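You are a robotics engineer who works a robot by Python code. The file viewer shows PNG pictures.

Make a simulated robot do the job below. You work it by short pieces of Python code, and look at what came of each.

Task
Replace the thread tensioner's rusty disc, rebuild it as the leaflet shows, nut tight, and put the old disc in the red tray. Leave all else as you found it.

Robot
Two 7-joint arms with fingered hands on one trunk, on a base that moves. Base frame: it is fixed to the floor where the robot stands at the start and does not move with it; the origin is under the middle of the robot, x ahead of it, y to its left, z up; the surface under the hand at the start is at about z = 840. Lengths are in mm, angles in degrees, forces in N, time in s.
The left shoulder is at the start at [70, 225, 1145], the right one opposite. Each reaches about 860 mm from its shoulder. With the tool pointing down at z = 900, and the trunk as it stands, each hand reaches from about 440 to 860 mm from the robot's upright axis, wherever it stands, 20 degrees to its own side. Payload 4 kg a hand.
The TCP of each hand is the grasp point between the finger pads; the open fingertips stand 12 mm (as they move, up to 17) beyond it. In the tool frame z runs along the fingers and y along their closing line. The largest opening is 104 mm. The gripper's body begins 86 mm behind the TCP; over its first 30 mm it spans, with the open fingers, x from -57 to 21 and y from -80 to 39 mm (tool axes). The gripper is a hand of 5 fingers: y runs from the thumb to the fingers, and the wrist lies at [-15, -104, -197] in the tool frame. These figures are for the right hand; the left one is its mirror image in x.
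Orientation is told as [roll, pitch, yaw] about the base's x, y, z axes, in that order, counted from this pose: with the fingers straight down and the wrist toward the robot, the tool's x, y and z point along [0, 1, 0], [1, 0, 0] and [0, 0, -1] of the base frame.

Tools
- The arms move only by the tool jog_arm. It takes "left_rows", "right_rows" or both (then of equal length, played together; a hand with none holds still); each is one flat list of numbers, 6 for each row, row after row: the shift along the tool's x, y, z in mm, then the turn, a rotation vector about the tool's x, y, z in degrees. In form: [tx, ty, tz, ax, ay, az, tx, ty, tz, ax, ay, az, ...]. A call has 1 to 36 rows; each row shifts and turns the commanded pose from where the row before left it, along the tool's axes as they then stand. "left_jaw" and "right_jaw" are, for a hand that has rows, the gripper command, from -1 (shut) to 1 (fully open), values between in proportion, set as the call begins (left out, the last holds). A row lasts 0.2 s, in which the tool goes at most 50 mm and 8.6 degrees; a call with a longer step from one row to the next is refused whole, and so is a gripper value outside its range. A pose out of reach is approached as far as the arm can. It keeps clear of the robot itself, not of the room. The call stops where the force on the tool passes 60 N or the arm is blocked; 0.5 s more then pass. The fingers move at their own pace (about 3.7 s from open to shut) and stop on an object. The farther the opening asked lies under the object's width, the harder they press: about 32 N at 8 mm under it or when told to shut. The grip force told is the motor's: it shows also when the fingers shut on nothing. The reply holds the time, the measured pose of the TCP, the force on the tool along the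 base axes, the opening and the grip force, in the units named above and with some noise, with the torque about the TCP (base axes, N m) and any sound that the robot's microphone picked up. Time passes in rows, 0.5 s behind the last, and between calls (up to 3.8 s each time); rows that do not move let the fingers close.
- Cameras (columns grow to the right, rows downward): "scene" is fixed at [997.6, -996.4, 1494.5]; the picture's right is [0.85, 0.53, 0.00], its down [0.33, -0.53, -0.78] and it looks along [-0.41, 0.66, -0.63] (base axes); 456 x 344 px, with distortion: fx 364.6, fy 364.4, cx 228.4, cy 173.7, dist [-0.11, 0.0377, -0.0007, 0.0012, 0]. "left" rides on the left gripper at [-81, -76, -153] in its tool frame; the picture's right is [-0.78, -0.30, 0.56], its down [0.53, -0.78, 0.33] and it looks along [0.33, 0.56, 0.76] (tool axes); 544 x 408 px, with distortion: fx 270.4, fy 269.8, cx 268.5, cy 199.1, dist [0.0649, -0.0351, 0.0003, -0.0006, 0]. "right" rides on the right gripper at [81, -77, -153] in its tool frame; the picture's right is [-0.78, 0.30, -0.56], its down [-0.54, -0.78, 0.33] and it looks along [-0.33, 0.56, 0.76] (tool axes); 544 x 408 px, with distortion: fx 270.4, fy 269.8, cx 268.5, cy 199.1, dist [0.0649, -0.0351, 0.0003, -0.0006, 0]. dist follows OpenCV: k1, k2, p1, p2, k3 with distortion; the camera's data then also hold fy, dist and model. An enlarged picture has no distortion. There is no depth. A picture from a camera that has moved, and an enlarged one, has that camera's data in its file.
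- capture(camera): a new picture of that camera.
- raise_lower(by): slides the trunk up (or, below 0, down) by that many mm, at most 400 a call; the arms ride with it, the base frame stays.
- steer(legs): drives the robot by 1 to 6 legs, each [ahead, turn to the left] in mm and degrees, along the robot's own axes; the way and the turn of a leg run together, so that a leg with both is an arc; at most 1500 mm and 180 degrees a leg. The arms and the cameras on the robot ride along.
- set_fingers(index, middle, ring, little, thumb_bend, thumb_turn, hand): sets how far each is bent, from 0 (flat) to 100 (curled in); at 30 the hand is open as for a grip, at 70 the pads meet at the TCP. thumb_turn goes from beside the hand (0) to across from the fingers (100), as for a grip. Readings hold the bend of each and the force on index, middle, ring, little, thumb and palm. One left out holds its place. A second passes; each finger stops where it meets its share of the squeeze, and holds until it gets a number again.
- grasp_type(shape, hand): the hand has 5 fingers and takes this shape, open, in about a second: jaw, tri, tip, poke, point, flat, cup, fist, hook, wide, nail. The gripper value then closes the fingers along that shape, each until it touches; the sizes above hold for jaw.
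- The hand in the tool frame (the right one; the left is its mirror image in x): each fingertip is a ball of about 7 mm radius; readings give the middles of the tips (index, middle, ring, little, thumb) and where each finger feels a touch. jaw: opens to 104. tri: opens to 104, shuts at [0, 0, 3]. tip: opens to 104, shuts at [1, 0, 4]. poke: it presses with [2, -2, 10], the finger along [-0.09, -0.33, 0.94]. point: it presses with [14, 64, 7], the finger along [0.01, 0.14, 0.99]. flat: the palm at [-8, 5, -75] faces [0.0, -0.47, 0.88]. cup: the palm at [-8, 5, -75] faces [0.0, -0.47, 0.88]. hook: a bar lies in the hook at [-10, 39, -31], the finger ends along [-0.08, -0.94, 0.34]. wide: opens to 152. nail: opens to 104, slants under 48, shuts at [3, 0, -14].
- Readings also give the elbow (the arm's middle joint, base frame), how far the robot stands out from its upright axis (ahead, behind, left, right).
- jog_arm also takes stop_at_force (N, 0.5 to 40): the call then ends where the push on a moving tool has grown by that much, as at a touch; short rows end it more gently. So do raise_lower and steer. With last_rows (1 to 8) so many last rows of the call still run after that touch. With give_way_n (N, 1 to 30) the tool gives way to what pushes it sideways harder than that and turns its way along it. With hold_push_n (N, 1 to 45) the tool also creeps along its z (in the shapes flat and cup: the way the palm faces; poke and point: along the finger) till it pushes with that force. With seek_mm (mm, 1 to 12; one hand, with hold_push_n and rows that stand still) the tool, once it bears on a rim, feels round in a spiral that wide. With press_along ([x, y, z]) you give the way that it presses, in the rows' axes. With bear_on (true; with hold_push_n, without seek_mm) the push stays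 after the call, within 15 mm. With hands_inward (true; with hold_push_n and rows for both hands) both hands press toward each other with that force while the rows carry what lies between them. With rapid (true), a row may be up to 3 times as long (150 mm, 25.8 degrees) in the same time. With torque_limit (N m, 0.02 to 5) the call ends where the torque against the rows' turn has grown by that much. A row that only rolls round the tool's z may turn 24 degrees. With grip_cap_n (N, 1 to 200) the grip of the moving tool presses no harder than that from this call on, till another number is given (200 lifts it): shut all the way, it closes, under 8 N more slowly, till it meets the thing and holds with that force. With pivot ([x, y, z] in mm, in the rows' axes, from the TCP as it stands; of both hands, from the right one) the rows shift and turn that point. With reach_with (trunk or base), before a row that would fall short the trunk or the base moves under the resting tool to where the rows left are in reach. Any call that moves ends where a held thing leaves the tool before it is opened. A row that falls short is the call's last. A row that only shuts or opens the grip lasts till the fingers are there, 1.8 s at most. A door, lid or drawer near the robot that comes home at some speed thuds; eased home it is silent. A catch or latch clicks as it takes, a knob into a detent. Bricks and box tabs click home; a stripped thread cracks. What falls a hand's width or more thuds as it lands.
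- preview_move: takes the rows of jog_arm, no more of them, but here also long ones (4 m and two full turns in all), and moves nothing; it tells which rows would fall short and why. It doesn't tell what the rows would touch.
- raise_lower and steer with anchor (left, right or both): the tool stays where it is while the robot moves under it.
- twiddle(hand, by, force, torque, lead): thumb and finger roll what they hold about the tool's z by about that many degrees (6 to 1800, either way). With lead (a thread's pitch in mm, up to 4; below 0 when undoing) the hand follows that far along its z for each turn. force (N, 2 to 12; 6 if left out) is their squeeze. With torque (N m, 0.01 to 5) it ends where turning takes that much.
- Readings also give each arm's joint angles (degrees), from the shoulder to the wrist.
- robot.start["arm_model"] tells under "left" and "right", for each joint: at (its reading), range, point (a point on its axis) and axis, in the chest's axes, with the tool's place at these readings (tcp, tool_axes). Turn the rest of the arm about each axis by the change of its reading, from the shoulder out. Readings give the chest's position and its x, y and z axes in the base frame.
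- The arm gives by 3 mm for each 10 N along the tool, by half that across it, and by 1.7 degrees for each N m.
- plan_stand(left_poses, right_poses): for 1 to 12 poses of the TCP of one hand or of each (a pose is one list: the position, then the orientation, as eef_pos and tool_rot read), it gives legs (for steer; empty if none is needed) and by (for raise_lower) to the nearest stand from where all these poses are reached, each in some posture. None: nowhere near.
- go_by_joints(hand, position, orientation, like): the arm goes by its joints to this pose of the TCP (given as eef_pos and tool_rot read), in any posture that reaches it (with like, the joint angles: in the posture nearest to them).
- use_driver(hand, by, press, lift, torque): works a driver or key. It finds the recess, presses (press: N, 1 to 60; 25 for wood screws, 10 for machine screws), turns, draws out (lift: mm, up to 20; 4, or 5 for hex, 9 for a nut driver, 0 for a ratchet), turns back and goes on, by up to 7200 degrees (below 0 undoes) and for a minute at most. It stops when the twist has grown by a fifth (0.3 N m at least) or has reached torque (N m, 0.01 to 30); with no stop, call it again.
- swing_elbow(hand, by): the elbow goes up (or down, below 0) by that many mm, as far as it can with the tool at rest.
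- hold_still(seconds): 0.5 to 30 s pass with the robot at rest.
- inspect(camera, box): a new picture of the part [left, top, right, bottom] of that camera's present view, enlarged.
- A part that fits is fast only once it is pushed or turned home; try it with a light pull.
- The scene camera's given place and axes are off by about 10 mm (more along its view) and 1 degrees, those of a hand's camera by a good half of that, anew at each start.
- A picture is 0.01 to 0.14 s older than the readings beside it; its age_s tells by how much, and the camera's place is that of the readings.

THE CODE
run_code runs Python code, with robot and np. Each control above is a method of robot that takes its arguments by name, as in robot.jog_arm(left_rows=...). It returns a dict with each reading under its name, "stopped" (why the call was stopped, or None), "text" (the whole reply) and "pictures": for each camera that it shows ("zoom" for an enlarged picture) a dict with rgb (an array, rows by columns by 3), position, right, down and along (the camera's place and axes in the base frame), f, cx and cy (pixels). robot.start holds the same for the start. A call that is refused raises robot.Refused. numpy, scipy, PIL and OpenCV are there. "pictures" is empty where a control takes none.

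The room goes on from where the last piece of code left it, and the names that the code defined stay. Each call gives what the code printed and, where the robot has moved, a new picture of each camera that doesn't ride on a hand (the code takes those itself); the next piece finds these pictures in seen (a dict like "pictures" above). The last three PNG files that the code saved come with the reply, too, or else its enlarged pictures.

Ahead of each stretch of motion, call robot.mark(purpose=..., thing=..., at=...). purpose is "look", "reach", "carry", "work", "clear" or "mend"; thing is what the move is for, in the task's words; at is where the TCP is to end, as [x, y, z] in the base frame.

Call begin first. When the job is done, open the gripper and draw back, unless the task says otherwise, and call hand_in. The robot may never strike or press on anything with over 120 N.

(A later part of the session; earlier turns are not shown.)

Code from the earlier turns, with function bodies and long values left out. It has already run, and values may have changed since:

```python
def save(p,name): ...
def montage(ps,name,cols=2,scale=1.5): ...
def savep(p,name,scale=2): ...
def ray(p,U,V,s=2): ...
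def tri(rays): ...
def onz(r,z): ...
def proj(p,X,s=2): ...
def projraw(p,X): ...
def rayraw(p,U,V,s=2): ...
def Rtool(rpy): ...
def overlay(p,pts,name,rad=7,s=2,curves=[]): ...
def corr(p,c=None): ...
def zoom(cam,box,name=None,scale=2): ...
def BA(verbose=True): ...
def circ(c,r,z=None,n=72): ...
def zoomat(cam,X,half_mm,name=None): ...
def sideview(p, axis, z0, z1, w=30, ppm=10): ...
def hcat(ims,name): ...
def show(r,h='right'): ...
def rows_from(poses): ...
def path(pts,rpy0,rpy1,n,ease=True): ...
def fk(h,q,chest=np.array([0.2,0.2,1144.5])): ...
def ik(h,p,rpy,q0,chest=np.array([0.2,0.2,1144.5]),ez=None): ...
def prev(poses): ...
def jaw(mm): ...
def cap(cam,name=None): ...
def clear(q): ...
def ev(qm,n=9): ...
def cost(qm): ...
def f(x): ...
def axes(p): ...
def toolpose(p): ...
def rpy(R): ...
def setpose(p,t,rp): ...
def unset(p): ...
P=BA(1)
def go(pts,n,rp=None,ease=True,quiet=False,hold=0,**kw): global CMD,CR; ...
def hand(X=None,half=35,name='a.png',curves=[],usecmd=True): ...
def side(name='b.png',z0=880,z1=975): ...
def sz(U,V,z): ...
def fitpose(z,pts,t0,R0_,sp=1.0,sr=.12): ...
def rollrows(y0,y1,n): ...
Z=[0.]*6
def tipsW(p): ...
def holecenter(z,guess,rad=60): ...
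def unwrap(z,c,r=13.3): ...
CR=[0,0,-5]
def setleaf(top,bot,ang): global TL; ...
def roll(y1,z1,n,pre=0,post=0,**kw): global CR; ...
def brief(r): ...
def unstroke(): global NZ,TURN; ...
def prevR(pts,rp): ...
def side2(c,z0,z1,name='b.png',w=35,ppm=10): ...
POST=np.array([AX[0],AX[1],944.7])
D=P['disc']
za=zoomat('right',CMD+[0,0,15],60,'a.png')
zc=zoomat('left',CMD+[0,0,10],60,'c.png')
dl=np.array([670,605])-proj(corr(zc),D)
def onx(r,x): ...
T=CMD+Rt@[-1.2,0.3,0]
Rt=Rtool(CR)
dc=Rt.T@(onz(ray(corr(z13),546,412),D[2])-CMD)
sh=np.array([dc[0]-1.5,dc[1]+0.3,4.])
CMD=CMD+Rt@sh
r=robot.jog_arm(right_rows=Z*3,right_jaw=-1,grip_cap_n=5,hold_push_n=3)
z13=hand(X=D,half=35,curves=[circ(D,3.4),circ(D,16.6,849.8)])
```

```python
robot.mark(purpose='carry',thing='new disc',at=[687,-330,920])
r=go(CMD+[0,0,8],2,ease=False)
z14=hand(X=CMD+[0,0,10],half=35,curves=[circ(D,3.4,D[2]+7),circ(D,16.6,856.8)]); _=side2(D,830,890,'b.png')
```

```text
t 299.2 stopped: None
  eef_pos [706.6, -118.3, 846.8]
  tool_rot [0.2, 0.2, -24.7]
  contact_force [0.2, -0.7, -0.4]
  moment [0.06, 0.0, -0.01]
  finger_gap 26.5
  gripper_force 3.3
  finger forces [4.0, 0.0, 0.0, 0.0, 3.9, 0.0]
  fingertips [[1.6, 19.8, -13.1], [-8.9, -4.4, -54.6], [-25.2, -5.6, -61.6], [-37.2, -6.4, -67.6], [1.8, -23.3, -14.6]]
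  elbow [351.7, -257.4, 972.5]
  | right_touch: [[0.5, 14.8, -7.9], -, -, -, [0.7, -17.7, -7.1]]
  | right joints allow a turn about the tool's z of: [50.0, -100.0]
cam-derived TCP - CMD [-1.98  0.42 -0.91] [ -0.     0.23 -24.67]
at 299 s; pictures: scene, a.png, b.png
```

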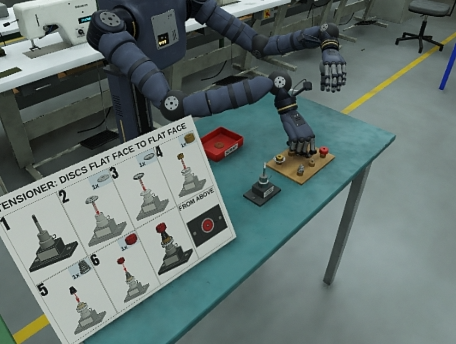

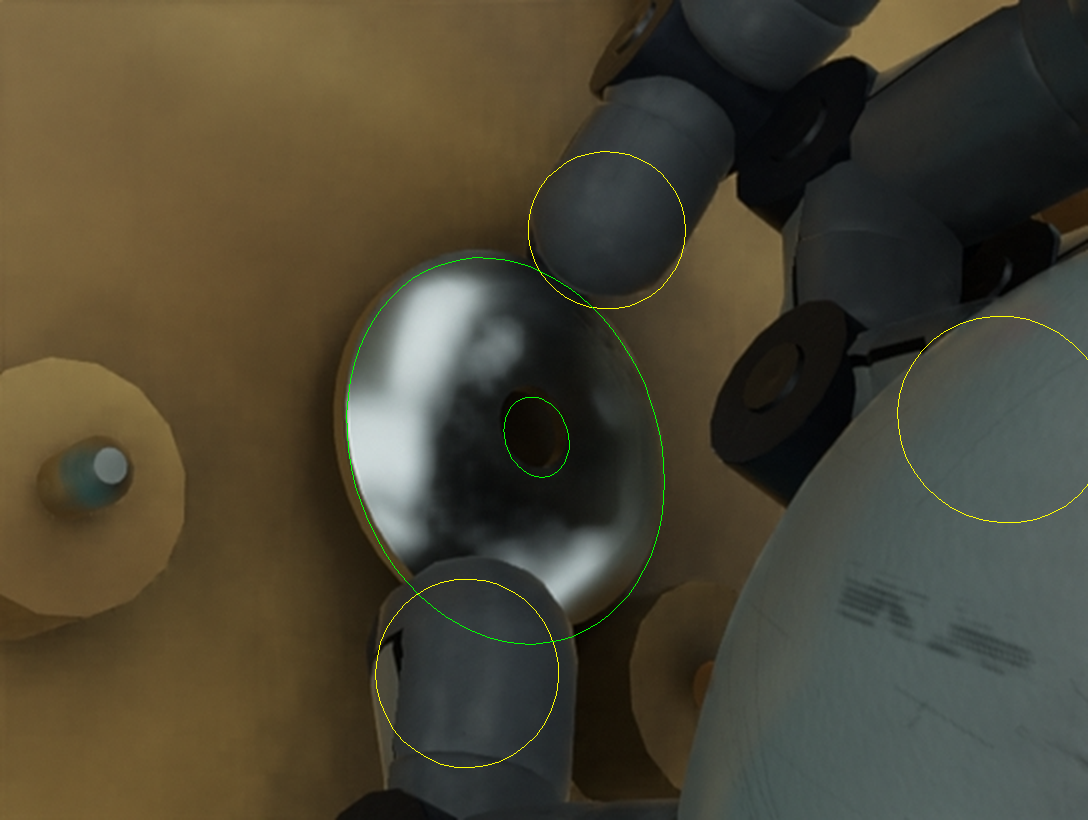

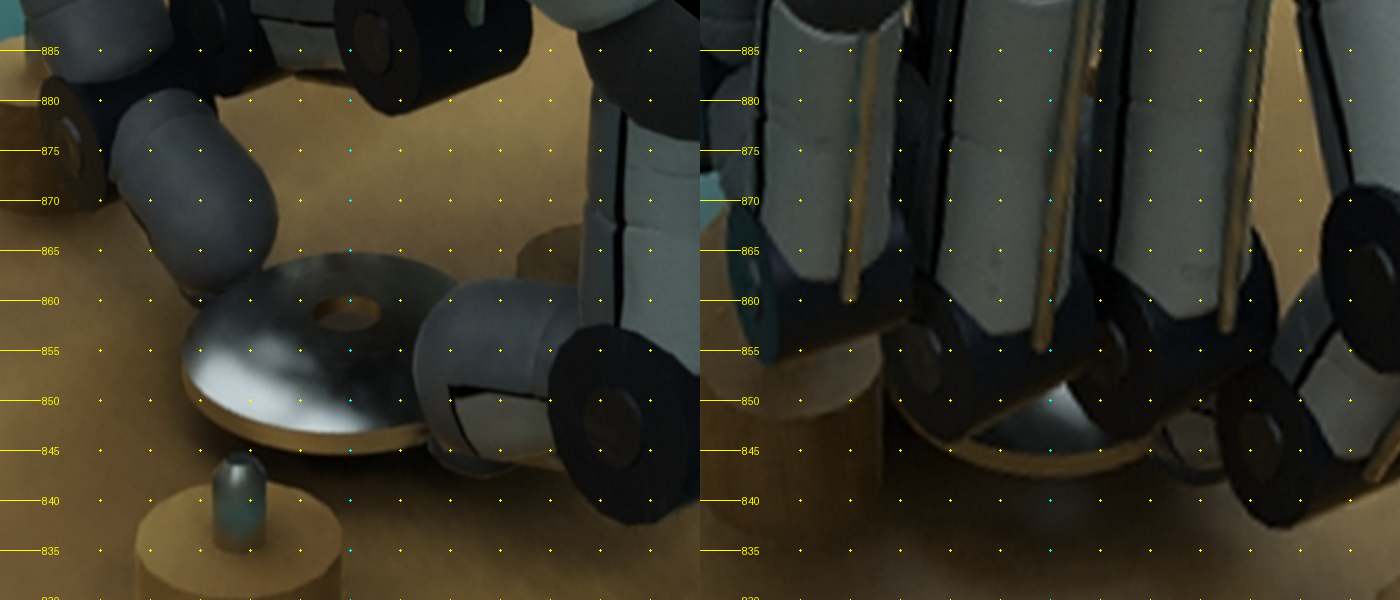

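```python
CMD[2]=847.
T=POST-Rt@[2.5,-1.2,0]+[0.7,0,0]; T[2]=945
r=go([CMD+[0.5,0.5,30],CMD+[0,0,70],[700,-220,965],[T[0],T[1]+6,968],T],24)
z15=hand(X=POST+[0,0,8],half=35,curves=[circ(POST,1.9),circ(POST,10.4,901.8),circ(POST,13.7,885.5),circ(POST,3.4,957.2),circ(POST,16.6,953.8)]); _=side('b.png',900,975)
```

```text
t 304.4 stopped: None
  eef_pos [687.6, -331.8, 945.0]
  tool_rot [0.3, 0.1, -24.9]
  contact_force [-0.1, 0.0, -0.4]
  moment [-0.01, 0.03, 0.0]
  finger_gap 26.7
  gripper_force 2.7
  finger forces [3.7, 0.0, 0.1, 0.1, 3.5, 0.0]
  fingertips [[1.8, 19.6, -14.4], [-9.4, -2.0, -53.9], [-25.1, -4.8, -61.3], [-35.9, -7.0, -66.7], [1.8, -23.3, -14.6]]
  elbow [320.5, -386.3, 1001.2]
  | right_touch: [[0.0, 15.1, -7.7], -, -, -, [1.2, -18.0, -7.7]]
  | right joints allow a turn about the tool's z of: [80.0, -90.0]
cam-derived TCP - CMD [-1.69 -0.68  1.27] [  0.13   0.19 -24.7 ]
at 304 s; pictures: scene, a.png, b.png
```

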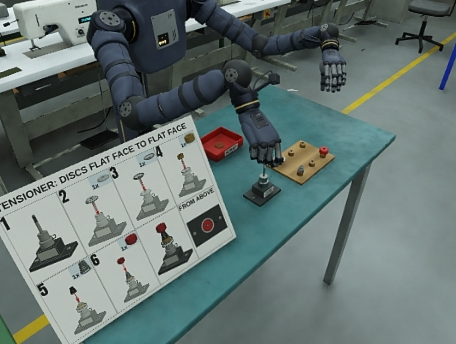

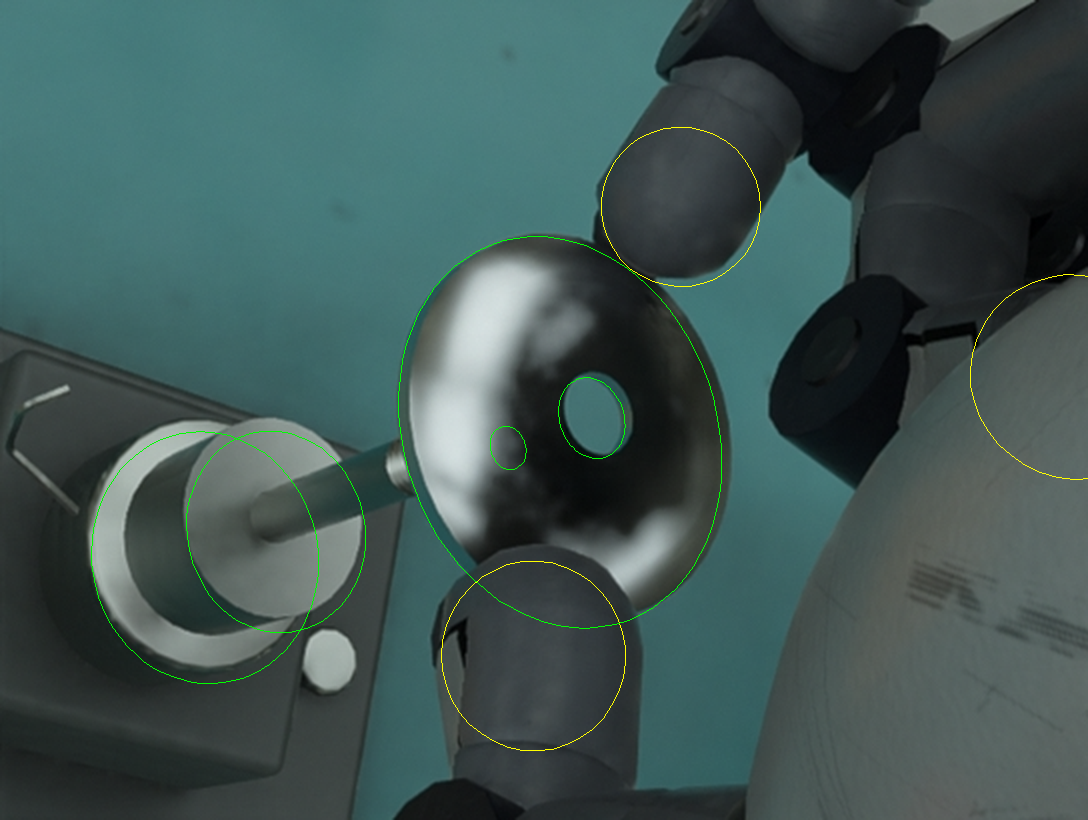

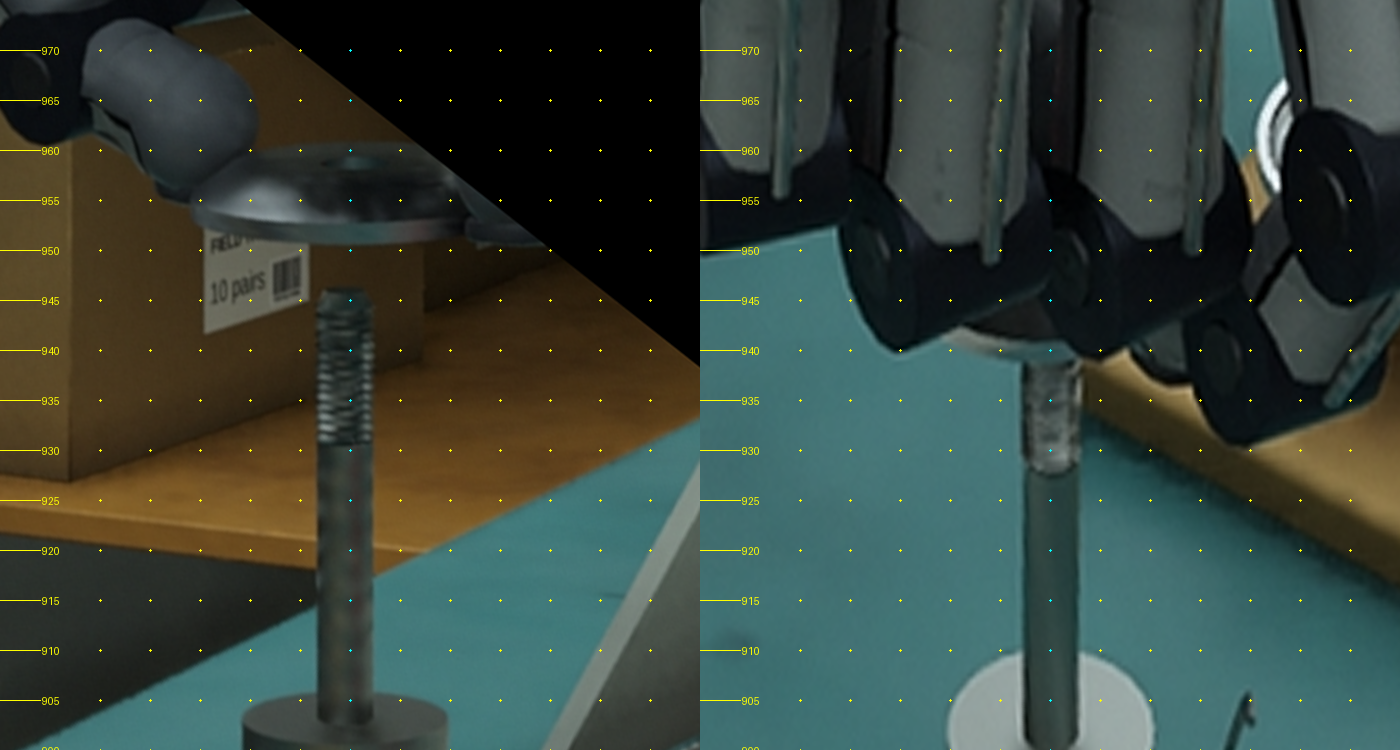

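```python
b=onz(ray(corr(z15),274,517),901.8); h=onz(ray(corr(z15),598,416),957.6); print(b-POST,h-POST,b-h)
d=(b-h)*[1,1,0]*0.8
r=go([CMD+d+[0,0,-3],CMD+d+[0,0,-9.5]],5,quiet=True); brief(r)
z16=hand(X=POST+[0,0,2],half=25,curves=[circ(POST,1.9),circ(POST,3.4,948)]); _=side('b.png',900,975)
```

```text
[  1.34   0.51 -42.9 ] [ 0.1  -0.32 12.9 ] [  1.24   0.83 -55.8 ]
305.6 None [689.8, -331.5, 935.5] [0.2, 0.1, -24.7] F [-0.3, 0.6, 0.0] None M [0.0, 0.01, -0.02] gap 26.7 [3.7, 0.0, 0.0, 0.0, 3.5, 0.0] []
cam-derived TCP - CMD [-1.23 -0.53  0.33] [  0.1    0.17 -24.68]
at 306 s; pictures: scene, a.png, b.png
```

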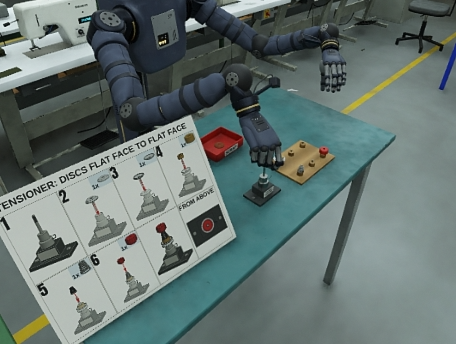

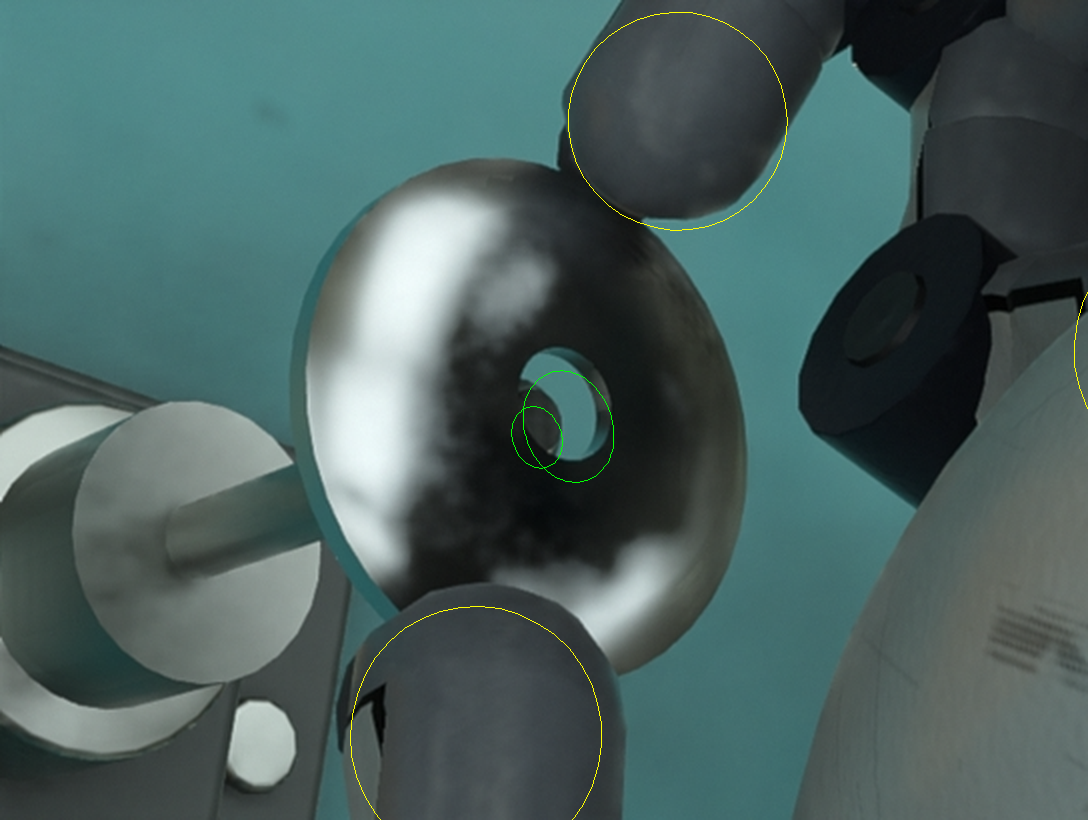

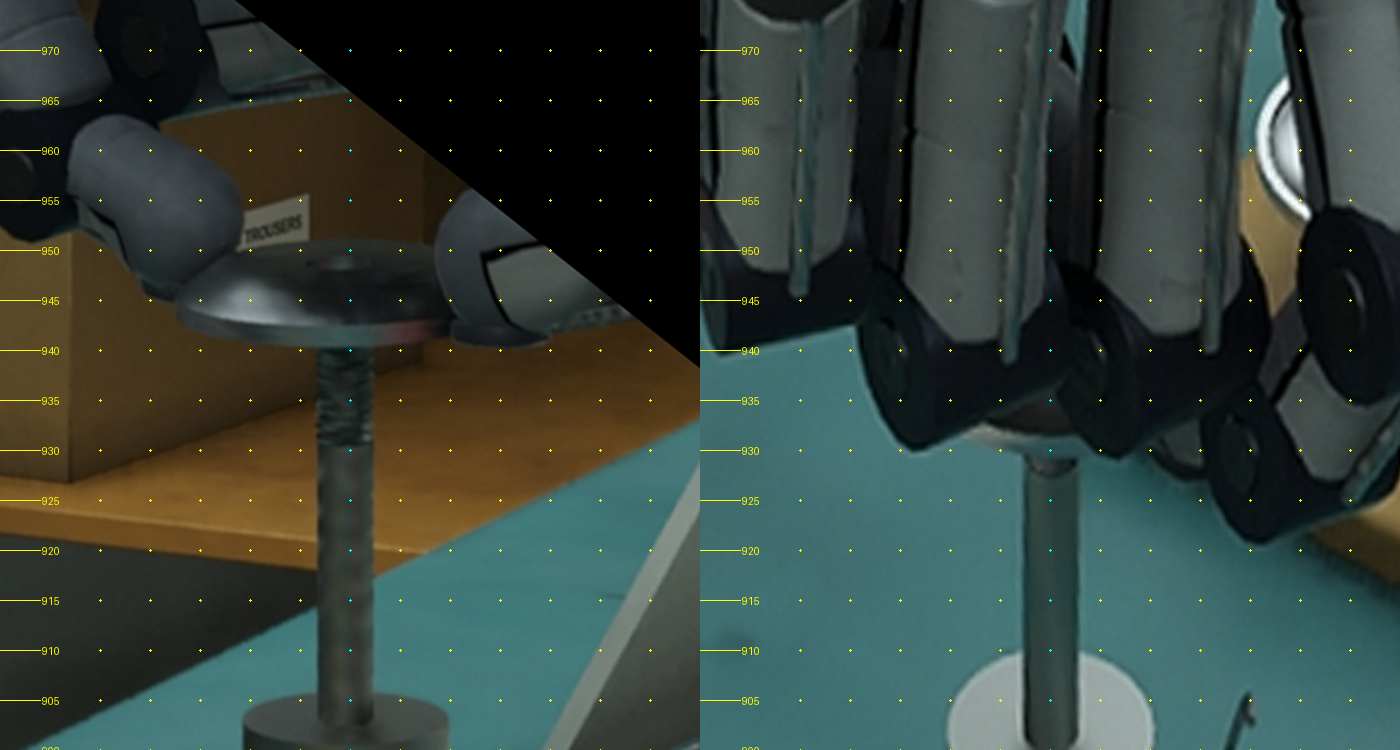

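```python
r=go([CMD+[-0.2,0,-1],CMD+[-0.2,0,-16]],7,stop_at_force=2)
z16=hand(X=POST+[0,0,-8],half=30,curves=[circ(POST,1.9)]); _=side('b.png',895,970)
```

```text
t 307.5 stopped: None
  eef_pos [686.6, -330.8, 919.3]
  tool_rot [0.2, 0.1, -24.7]
  contact_force [0.2, -0.3, 0.4]
  moment [-0.02, -0.01, -0.01]
  finger_gap 26.7
  gripper_force 2.7
  finger forces [3.8, 0.0, 0.0, 0.0, 3.5, 0.1]
  fingertips [[1.8, 19.6, -14.4], [-9.4, -2.0, -53.9], [-25.1, -4.8, -61.3], [-35.9, -7.0, -66.7], [1.8, -23.3, -14.6]]
  elbow [312.9, -382.8, 989.6]
  | right_touch: [[-0.8, 15.0, -8.1], -, -, -, [1.2, -17.8, -6.7]]
  | right joints allow a turn about the tool's z of: [80.0, -90.0]
cam-derived TCP - CMD [-2.44  0.28 -0.55] [  0.04   0.14 -24.7 ]
at 308 s; pictures: scene, a.png, b.png
```

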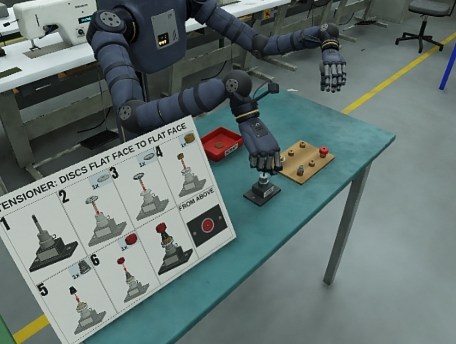

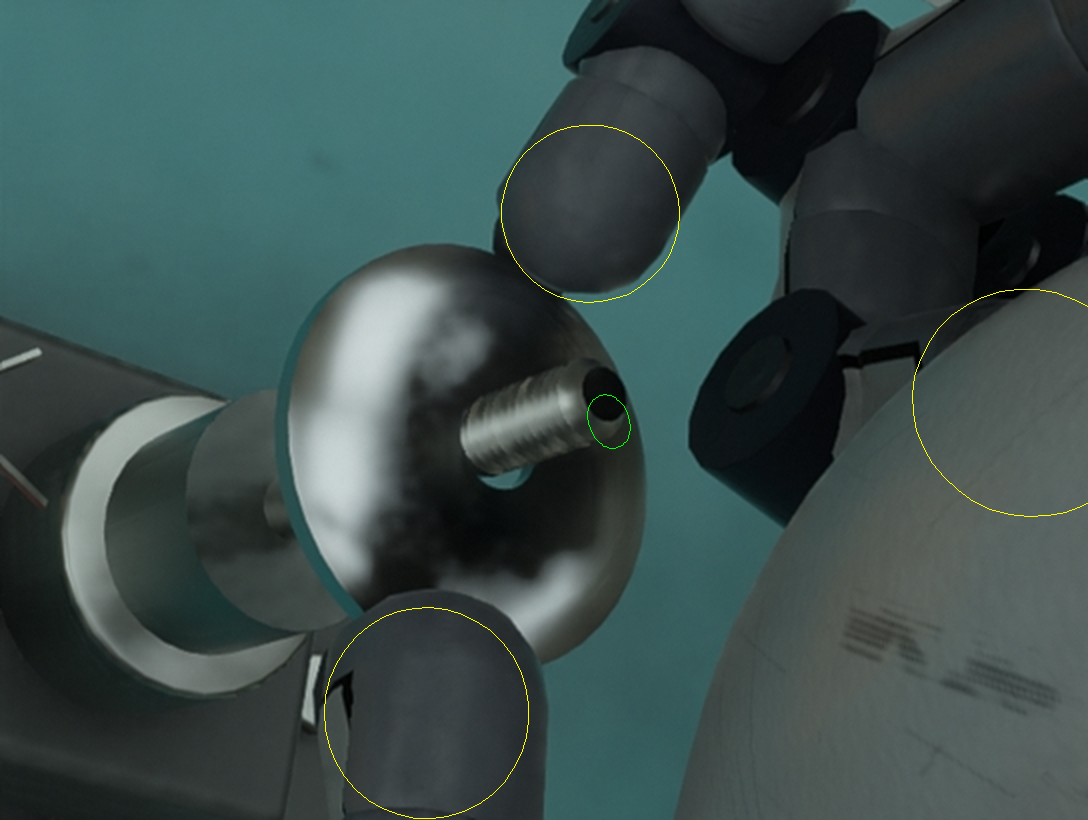

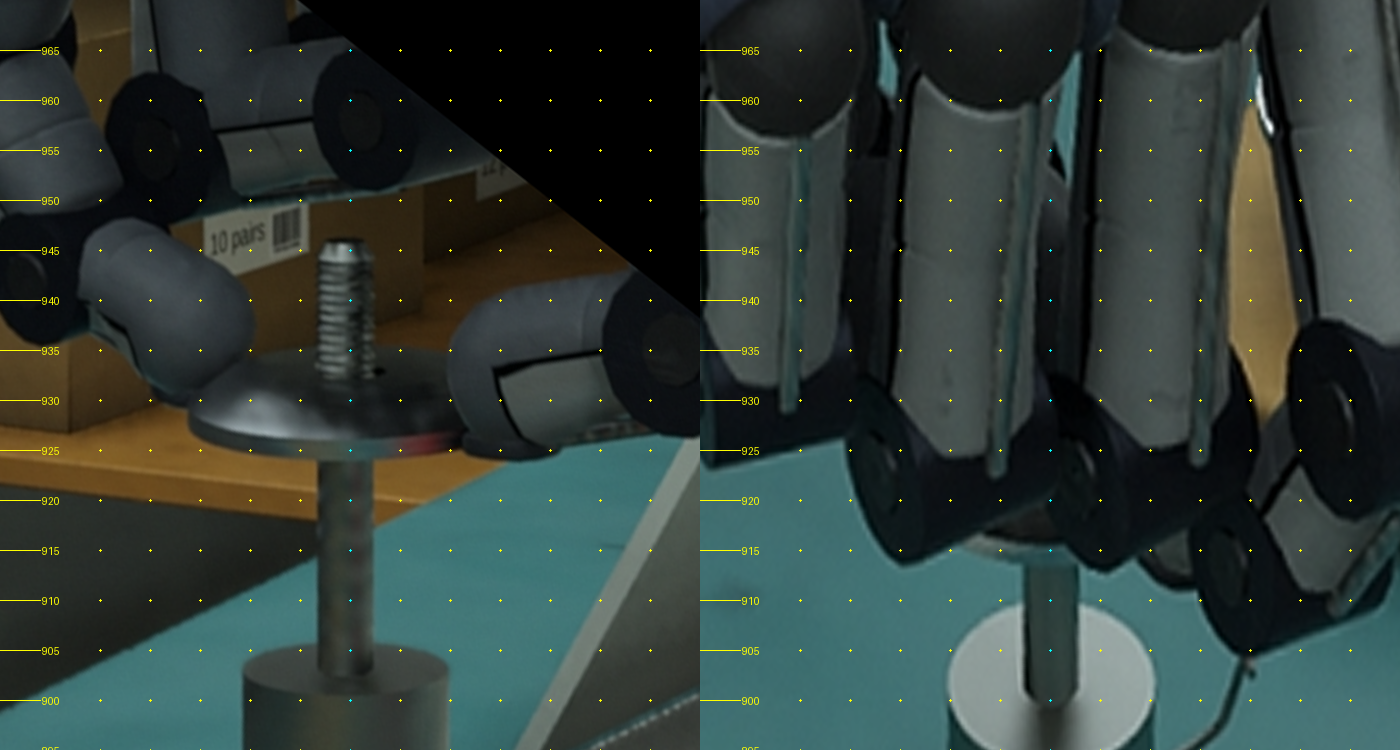

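```python
r=go([CMD+[0.5,-0.2,-2],CMD+[0.5,-0.2,-27.5]],8,stop_at_force=2)
z16=hand(X=POST+[0,0,-25],half=35,curves=[circ(POST,1.9),circ(POST,16.6,900.3)]); _=side('b.png',880,960)
```

```text
t 309.4 stopped: None
  eef_pos [689.5, -331.4, 891.9]
  tool_rot [0.1, 0.1, -24.8]
  contact_force [0.1, -1.0, -0.4]
  moment [-0.03, 0.02, 0.01]
  finger_gap 26.7
  gripper_force 2.7
  finger forces [3.6, 0.1, 0.1, 0.1, 3.9, 0.0]
  fingertips [[1.8, 19.6, -14.4], [-9.4, -2.0, -53.9], [-25.1, -4.8, -61.3], [-35.9, -7.0, -66.7], [2.3, -22.9, -13.8]]
  elbow [309.1, -383.3, 977.7]
  | right_touch: [[-0.3, 15.5, -7.8], -, -, -, [1.4, -18.2, -7.1]]
  | right joints allow a turn about the tool's z of: [80.0, -90.0]
cam-derived TCP - CMD [-2.22  0.53  0.58] [  0.03   0.15 -24.77]
at 309 s; pictures: scene, a.png, b.png
```

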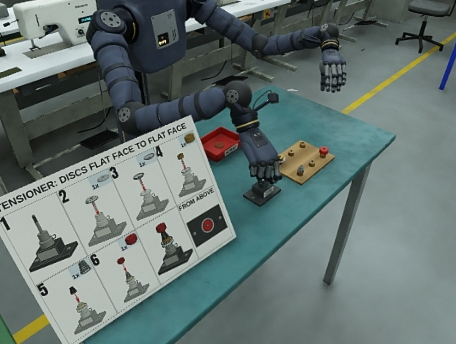

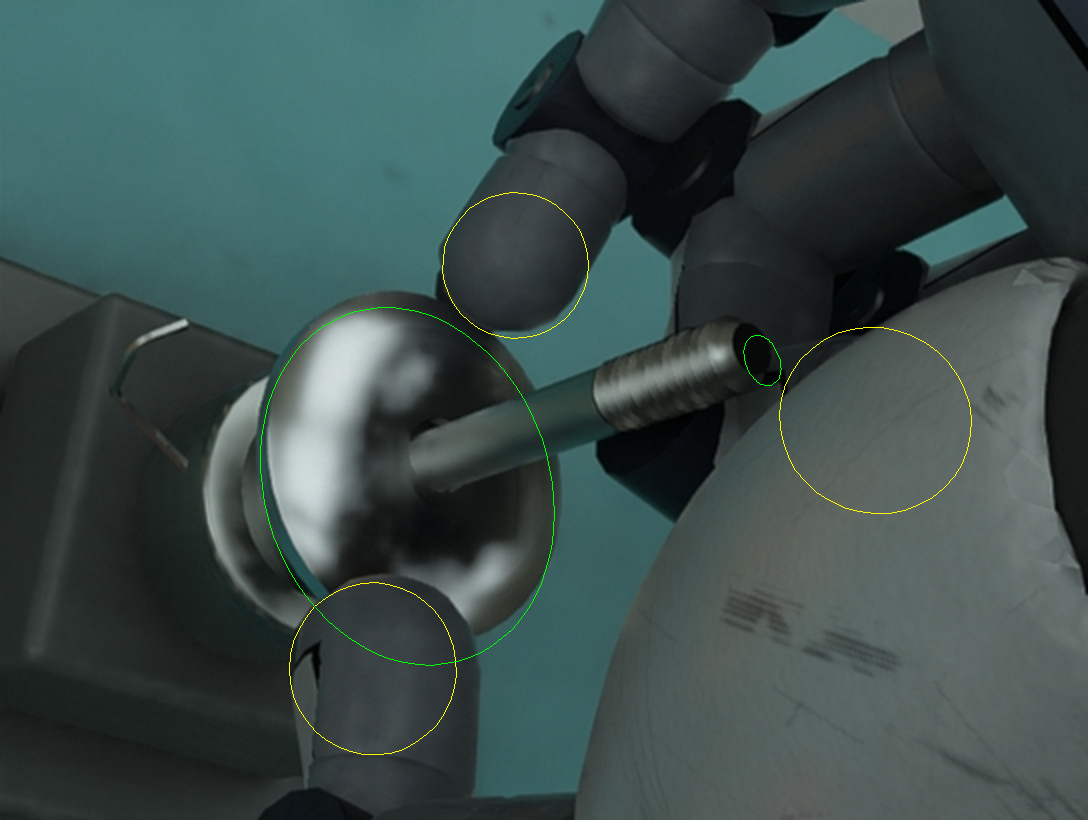

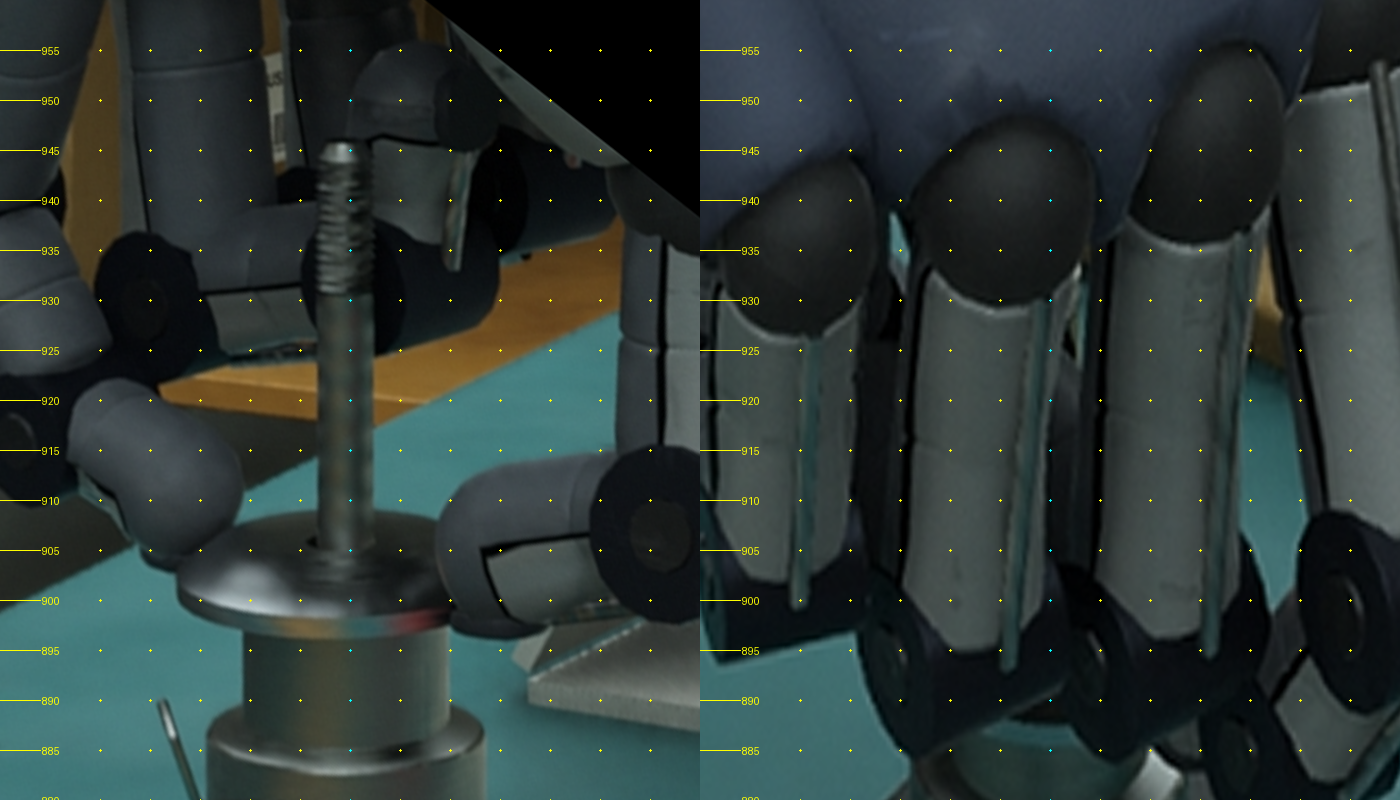

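```python
robot.mark(purpose='clear',thing='new disc',at=[687,-333,960])
r=robot.jog_arm(right_rows=Z,right_jaw=jaw(43)); brief(r); print(r['right_fingertips'])
pg=P['pNR']
robot.mark(purpose='reach',thing='upper disc with spacer',at=[672,-192,866])
a=CMD+Rt@[-2.5,0,0]
r=go([a+[0,0,8],a+[0,0,60],a+[0,0,80],[pg[0]+5,pg[1]-50,965],[pg[0],pg[1],935],[pg[0],pg[1],903]],15,rp=[0,0,-5],quiet=True); brief(r)
r=robot.grasp_type(shape='tri',hand='right'); brief(r)
r=go([pg[0],pg[1],892],7,right_jaw=jaw(45),quiet=True); brief(r)
z17=hand(X=pg+[0,0,10],half=35,curves=[circ(pg,4.4,872.4),circ(pg,16.6,864.7)]); _=side('b.png',880,950); _=side2(pg,835,905,'c.png')
```

```text
310.7 None [689.7, -331.4, 891.9] [0.1, 0.1, -24.8] F [-0.2, 0.4, 0.5] [-0.26, 0.01, 0.13] M [-0.01, 0.03, -0.02] gap 42.2 [0.0, 0.1, 0.0, 0.0, 0.0, 0.0] []
[[1.0, 28.3, -14.2], [-8.7, -4.0, -48.3], [-25.6, -5.5, -56.3], [-37.1, -7.1, -63.1], [0.7, -29.6, -15.3]]
314.0 None [671.9, -192.0, 901.8] [0.1, 0.0, -5.2] F [0.6, -0.5, 0.4] None M [0.02, 0.0, 0.02] gap 42.2 [0.0, 0.0, 0.0, 0.0, 0.1, 0.0] []
314.9 None [671.8, -192.0, 902.1] [0.1, 0.0, -5.2] F [-0.1, 0.6, 0.1] None M [-0.02, -0.02, -0.02] gap 92.4 [0.0, 0.0, 0.1, 0.1, 0.0, 0.1] []
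318.0 None [671.4, -192.1, 891.7] [0.1, 0.0, -5.2] F [-1.5, -0.4, 0.1] None M [0.0, 0.01, 0.06] gap 44.6 [0.0, 0.1, 0.1, 0.0, 0.0, 0.0] []
cam-derived TCP - CMD [-2.3   0.61  0.73] [-0.03  0.15 -5.19]
at 318 s; pictures: scene, a.png, b.png, c.png
```

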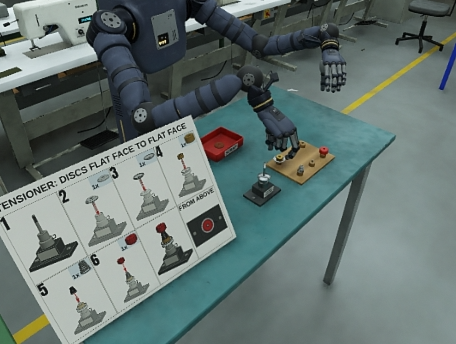

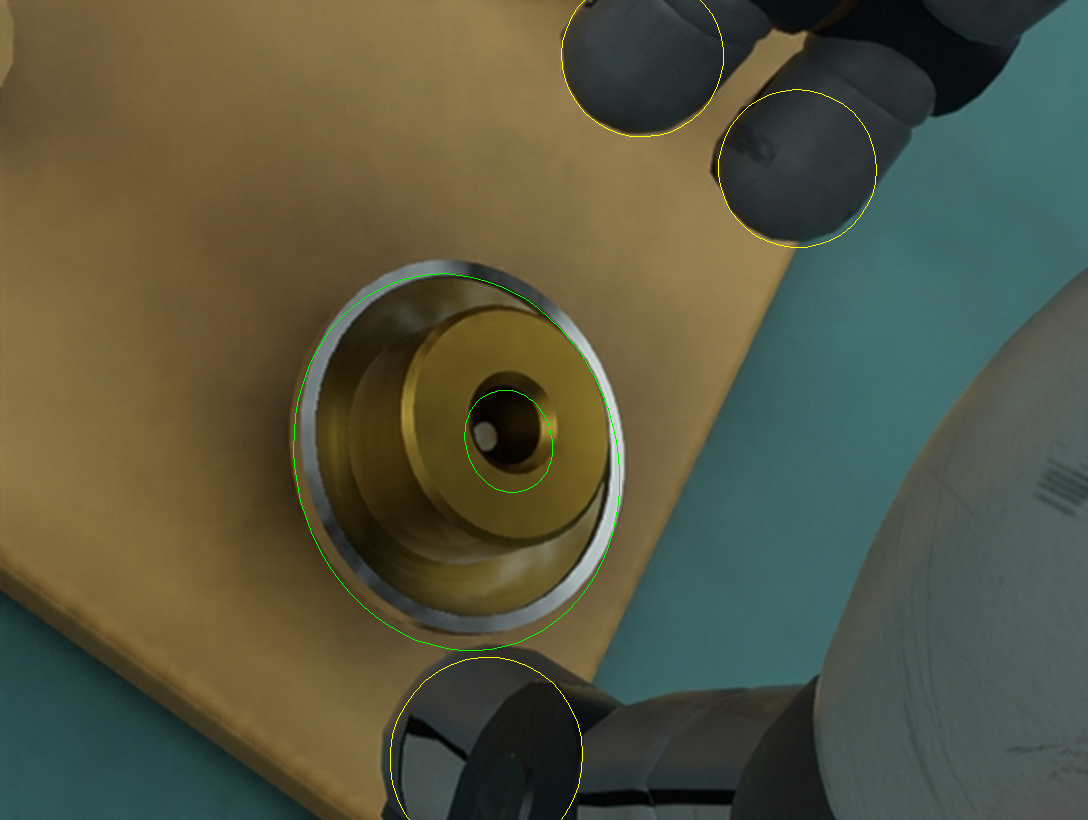

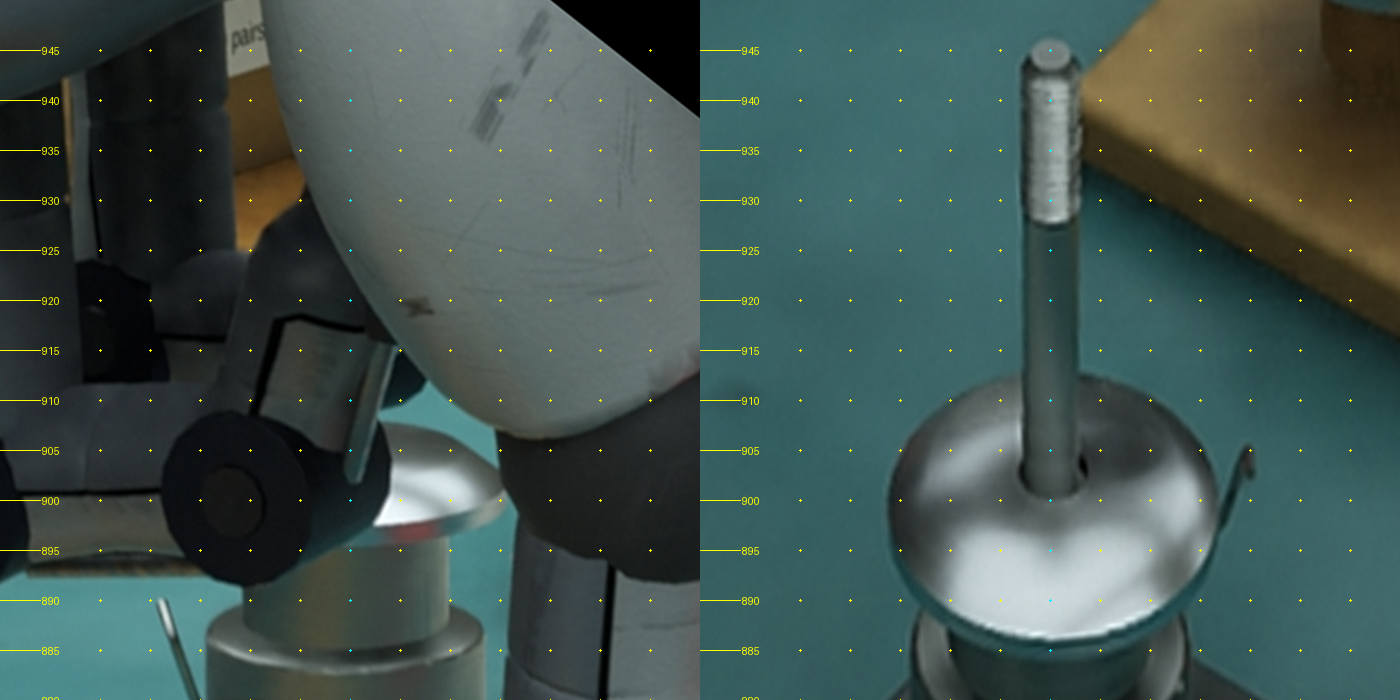

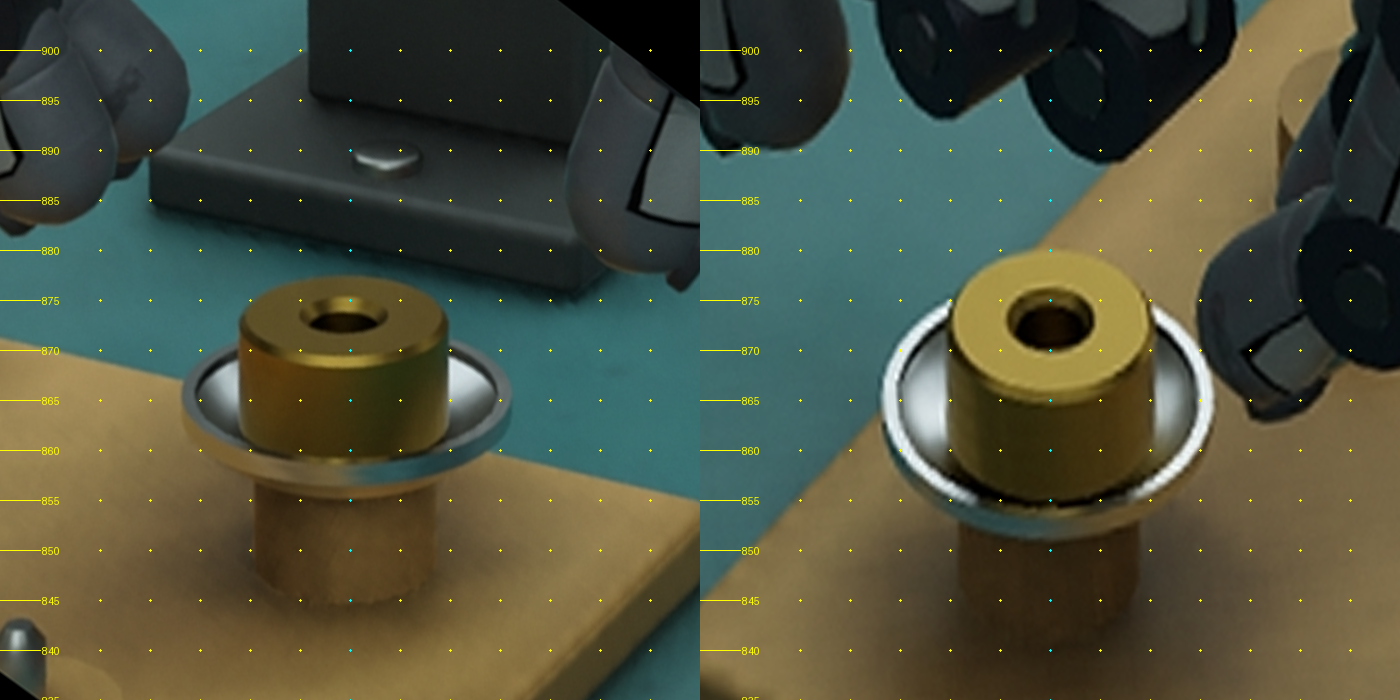

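```python
CMD=CMD-[1.0,0,0]
r=go([pg[0],pg[1],867.5],5,right_jaw=None,quiet=True) if False else go([pg[0],pg[1],867.5],5,quiet=True); brief(r); print(r['right_fingertips'])
z17=hand(half=35,curves=[circ(pg,4.4,872.6),circ(pg,16.6,864.9)]); _=side2(pg,840,895,'c.png',w=42,ppm=9)
```

```text
319.3 None [672.4, -191.6, 868.9] [0.1, 0.1, -5.2] F [0.2, 0.6, 0.7] None M [0.0, -0.03, 0.04] gap 44.6 [0.0, 0.1, 0.0, 0.0, 0.0, 0.1] []
[[8.5, 30.2, 4.1], [-9.3, 29.5, 3.5], [-25.4, -7.7, -55.0], [-36.2, -7.5, -61.4], [0.3, -30.0, 3.1]]
cam-derived TCP - CMD [-1.07  0.18  0.42] [-0.06  0.19 -5.23]
at 319 s; pictures: scene, a.png, c.png
```

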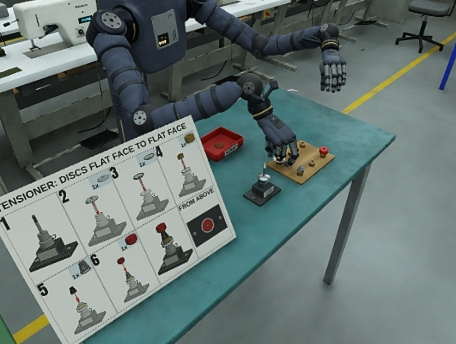

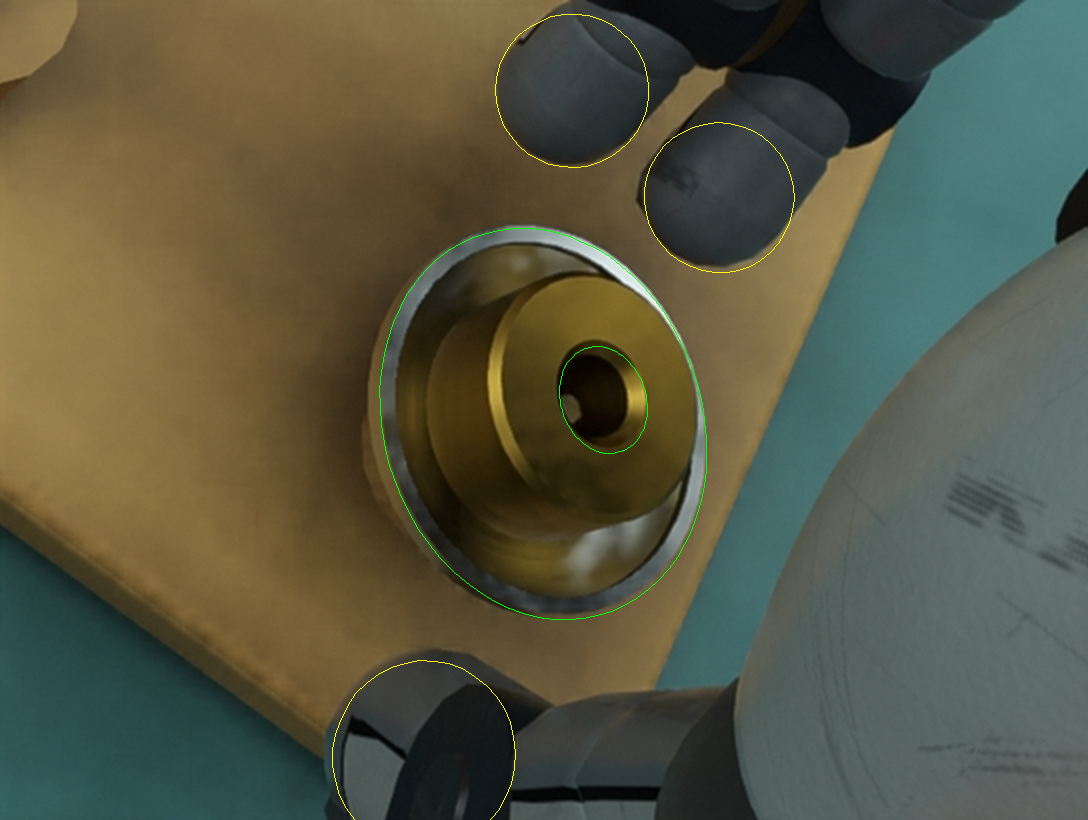

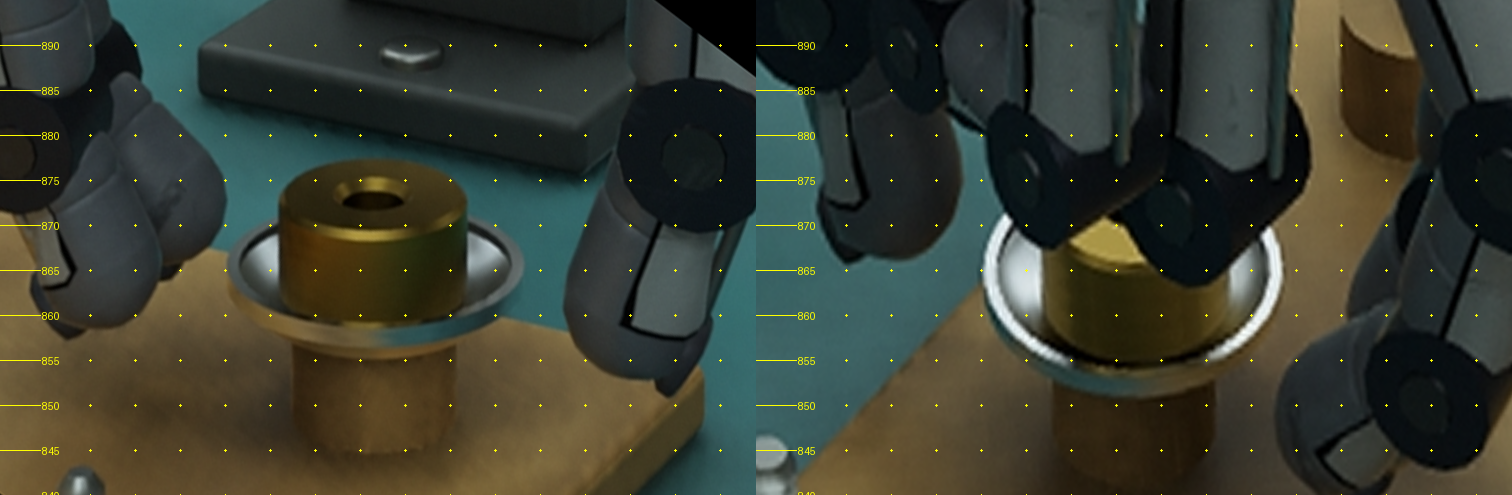

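```python
r=go(CMD+[0,0,-1.1],1,quiet=True,hold=5,right_jaw=-1,grip_cap_n=3.5); show(r)
z17=hand(half=35,curves=[circ(pg,4.4,872.6),circ(pg,16.6,864.9)]); _=side2(pg,840,895,'c.png',w=42,ppm=9)
```

```text
t 320.9 stopped: None
  eef_pos [672.4, -190.7, 866.8]
  tool_rot [0.1, 0.0, -5.2]
  contact_force [0.8, 1.0, 0.9]
  moment [0.0, -0.02, -0.03]
  finger_gap 26.1
  gripper_force 3.4
  finger forces [2.3, 1.7, 0.1, 0.0, 3.1, 0.0]
  fingertips [[8.8, 17.8, 4.8], [-9.2, 19.1, 3.2], [-25.5, -6.2, -59.8], [-35.8, -6.6, -65.7], [0.4, -24.7, 2.5]]
  elbow [311.9, -344.7, 956.2]
  | right_mean force: [0.69, 0.03, 0.16]
  | right_touch: [[6.5, 13.3, 3.2], [-7.8, 13.5, 2.7], -, -, [0.2, -17.7, 2.3]]
  | right joints allow a turn about the tool's z of: [100.0, -100.0]
cam-derived TCP - CMD [-0.94  0.07 -0.41] [-0.02  0.18 -5.18]
at 321 s; pictures: scene, a.png, c.png
```

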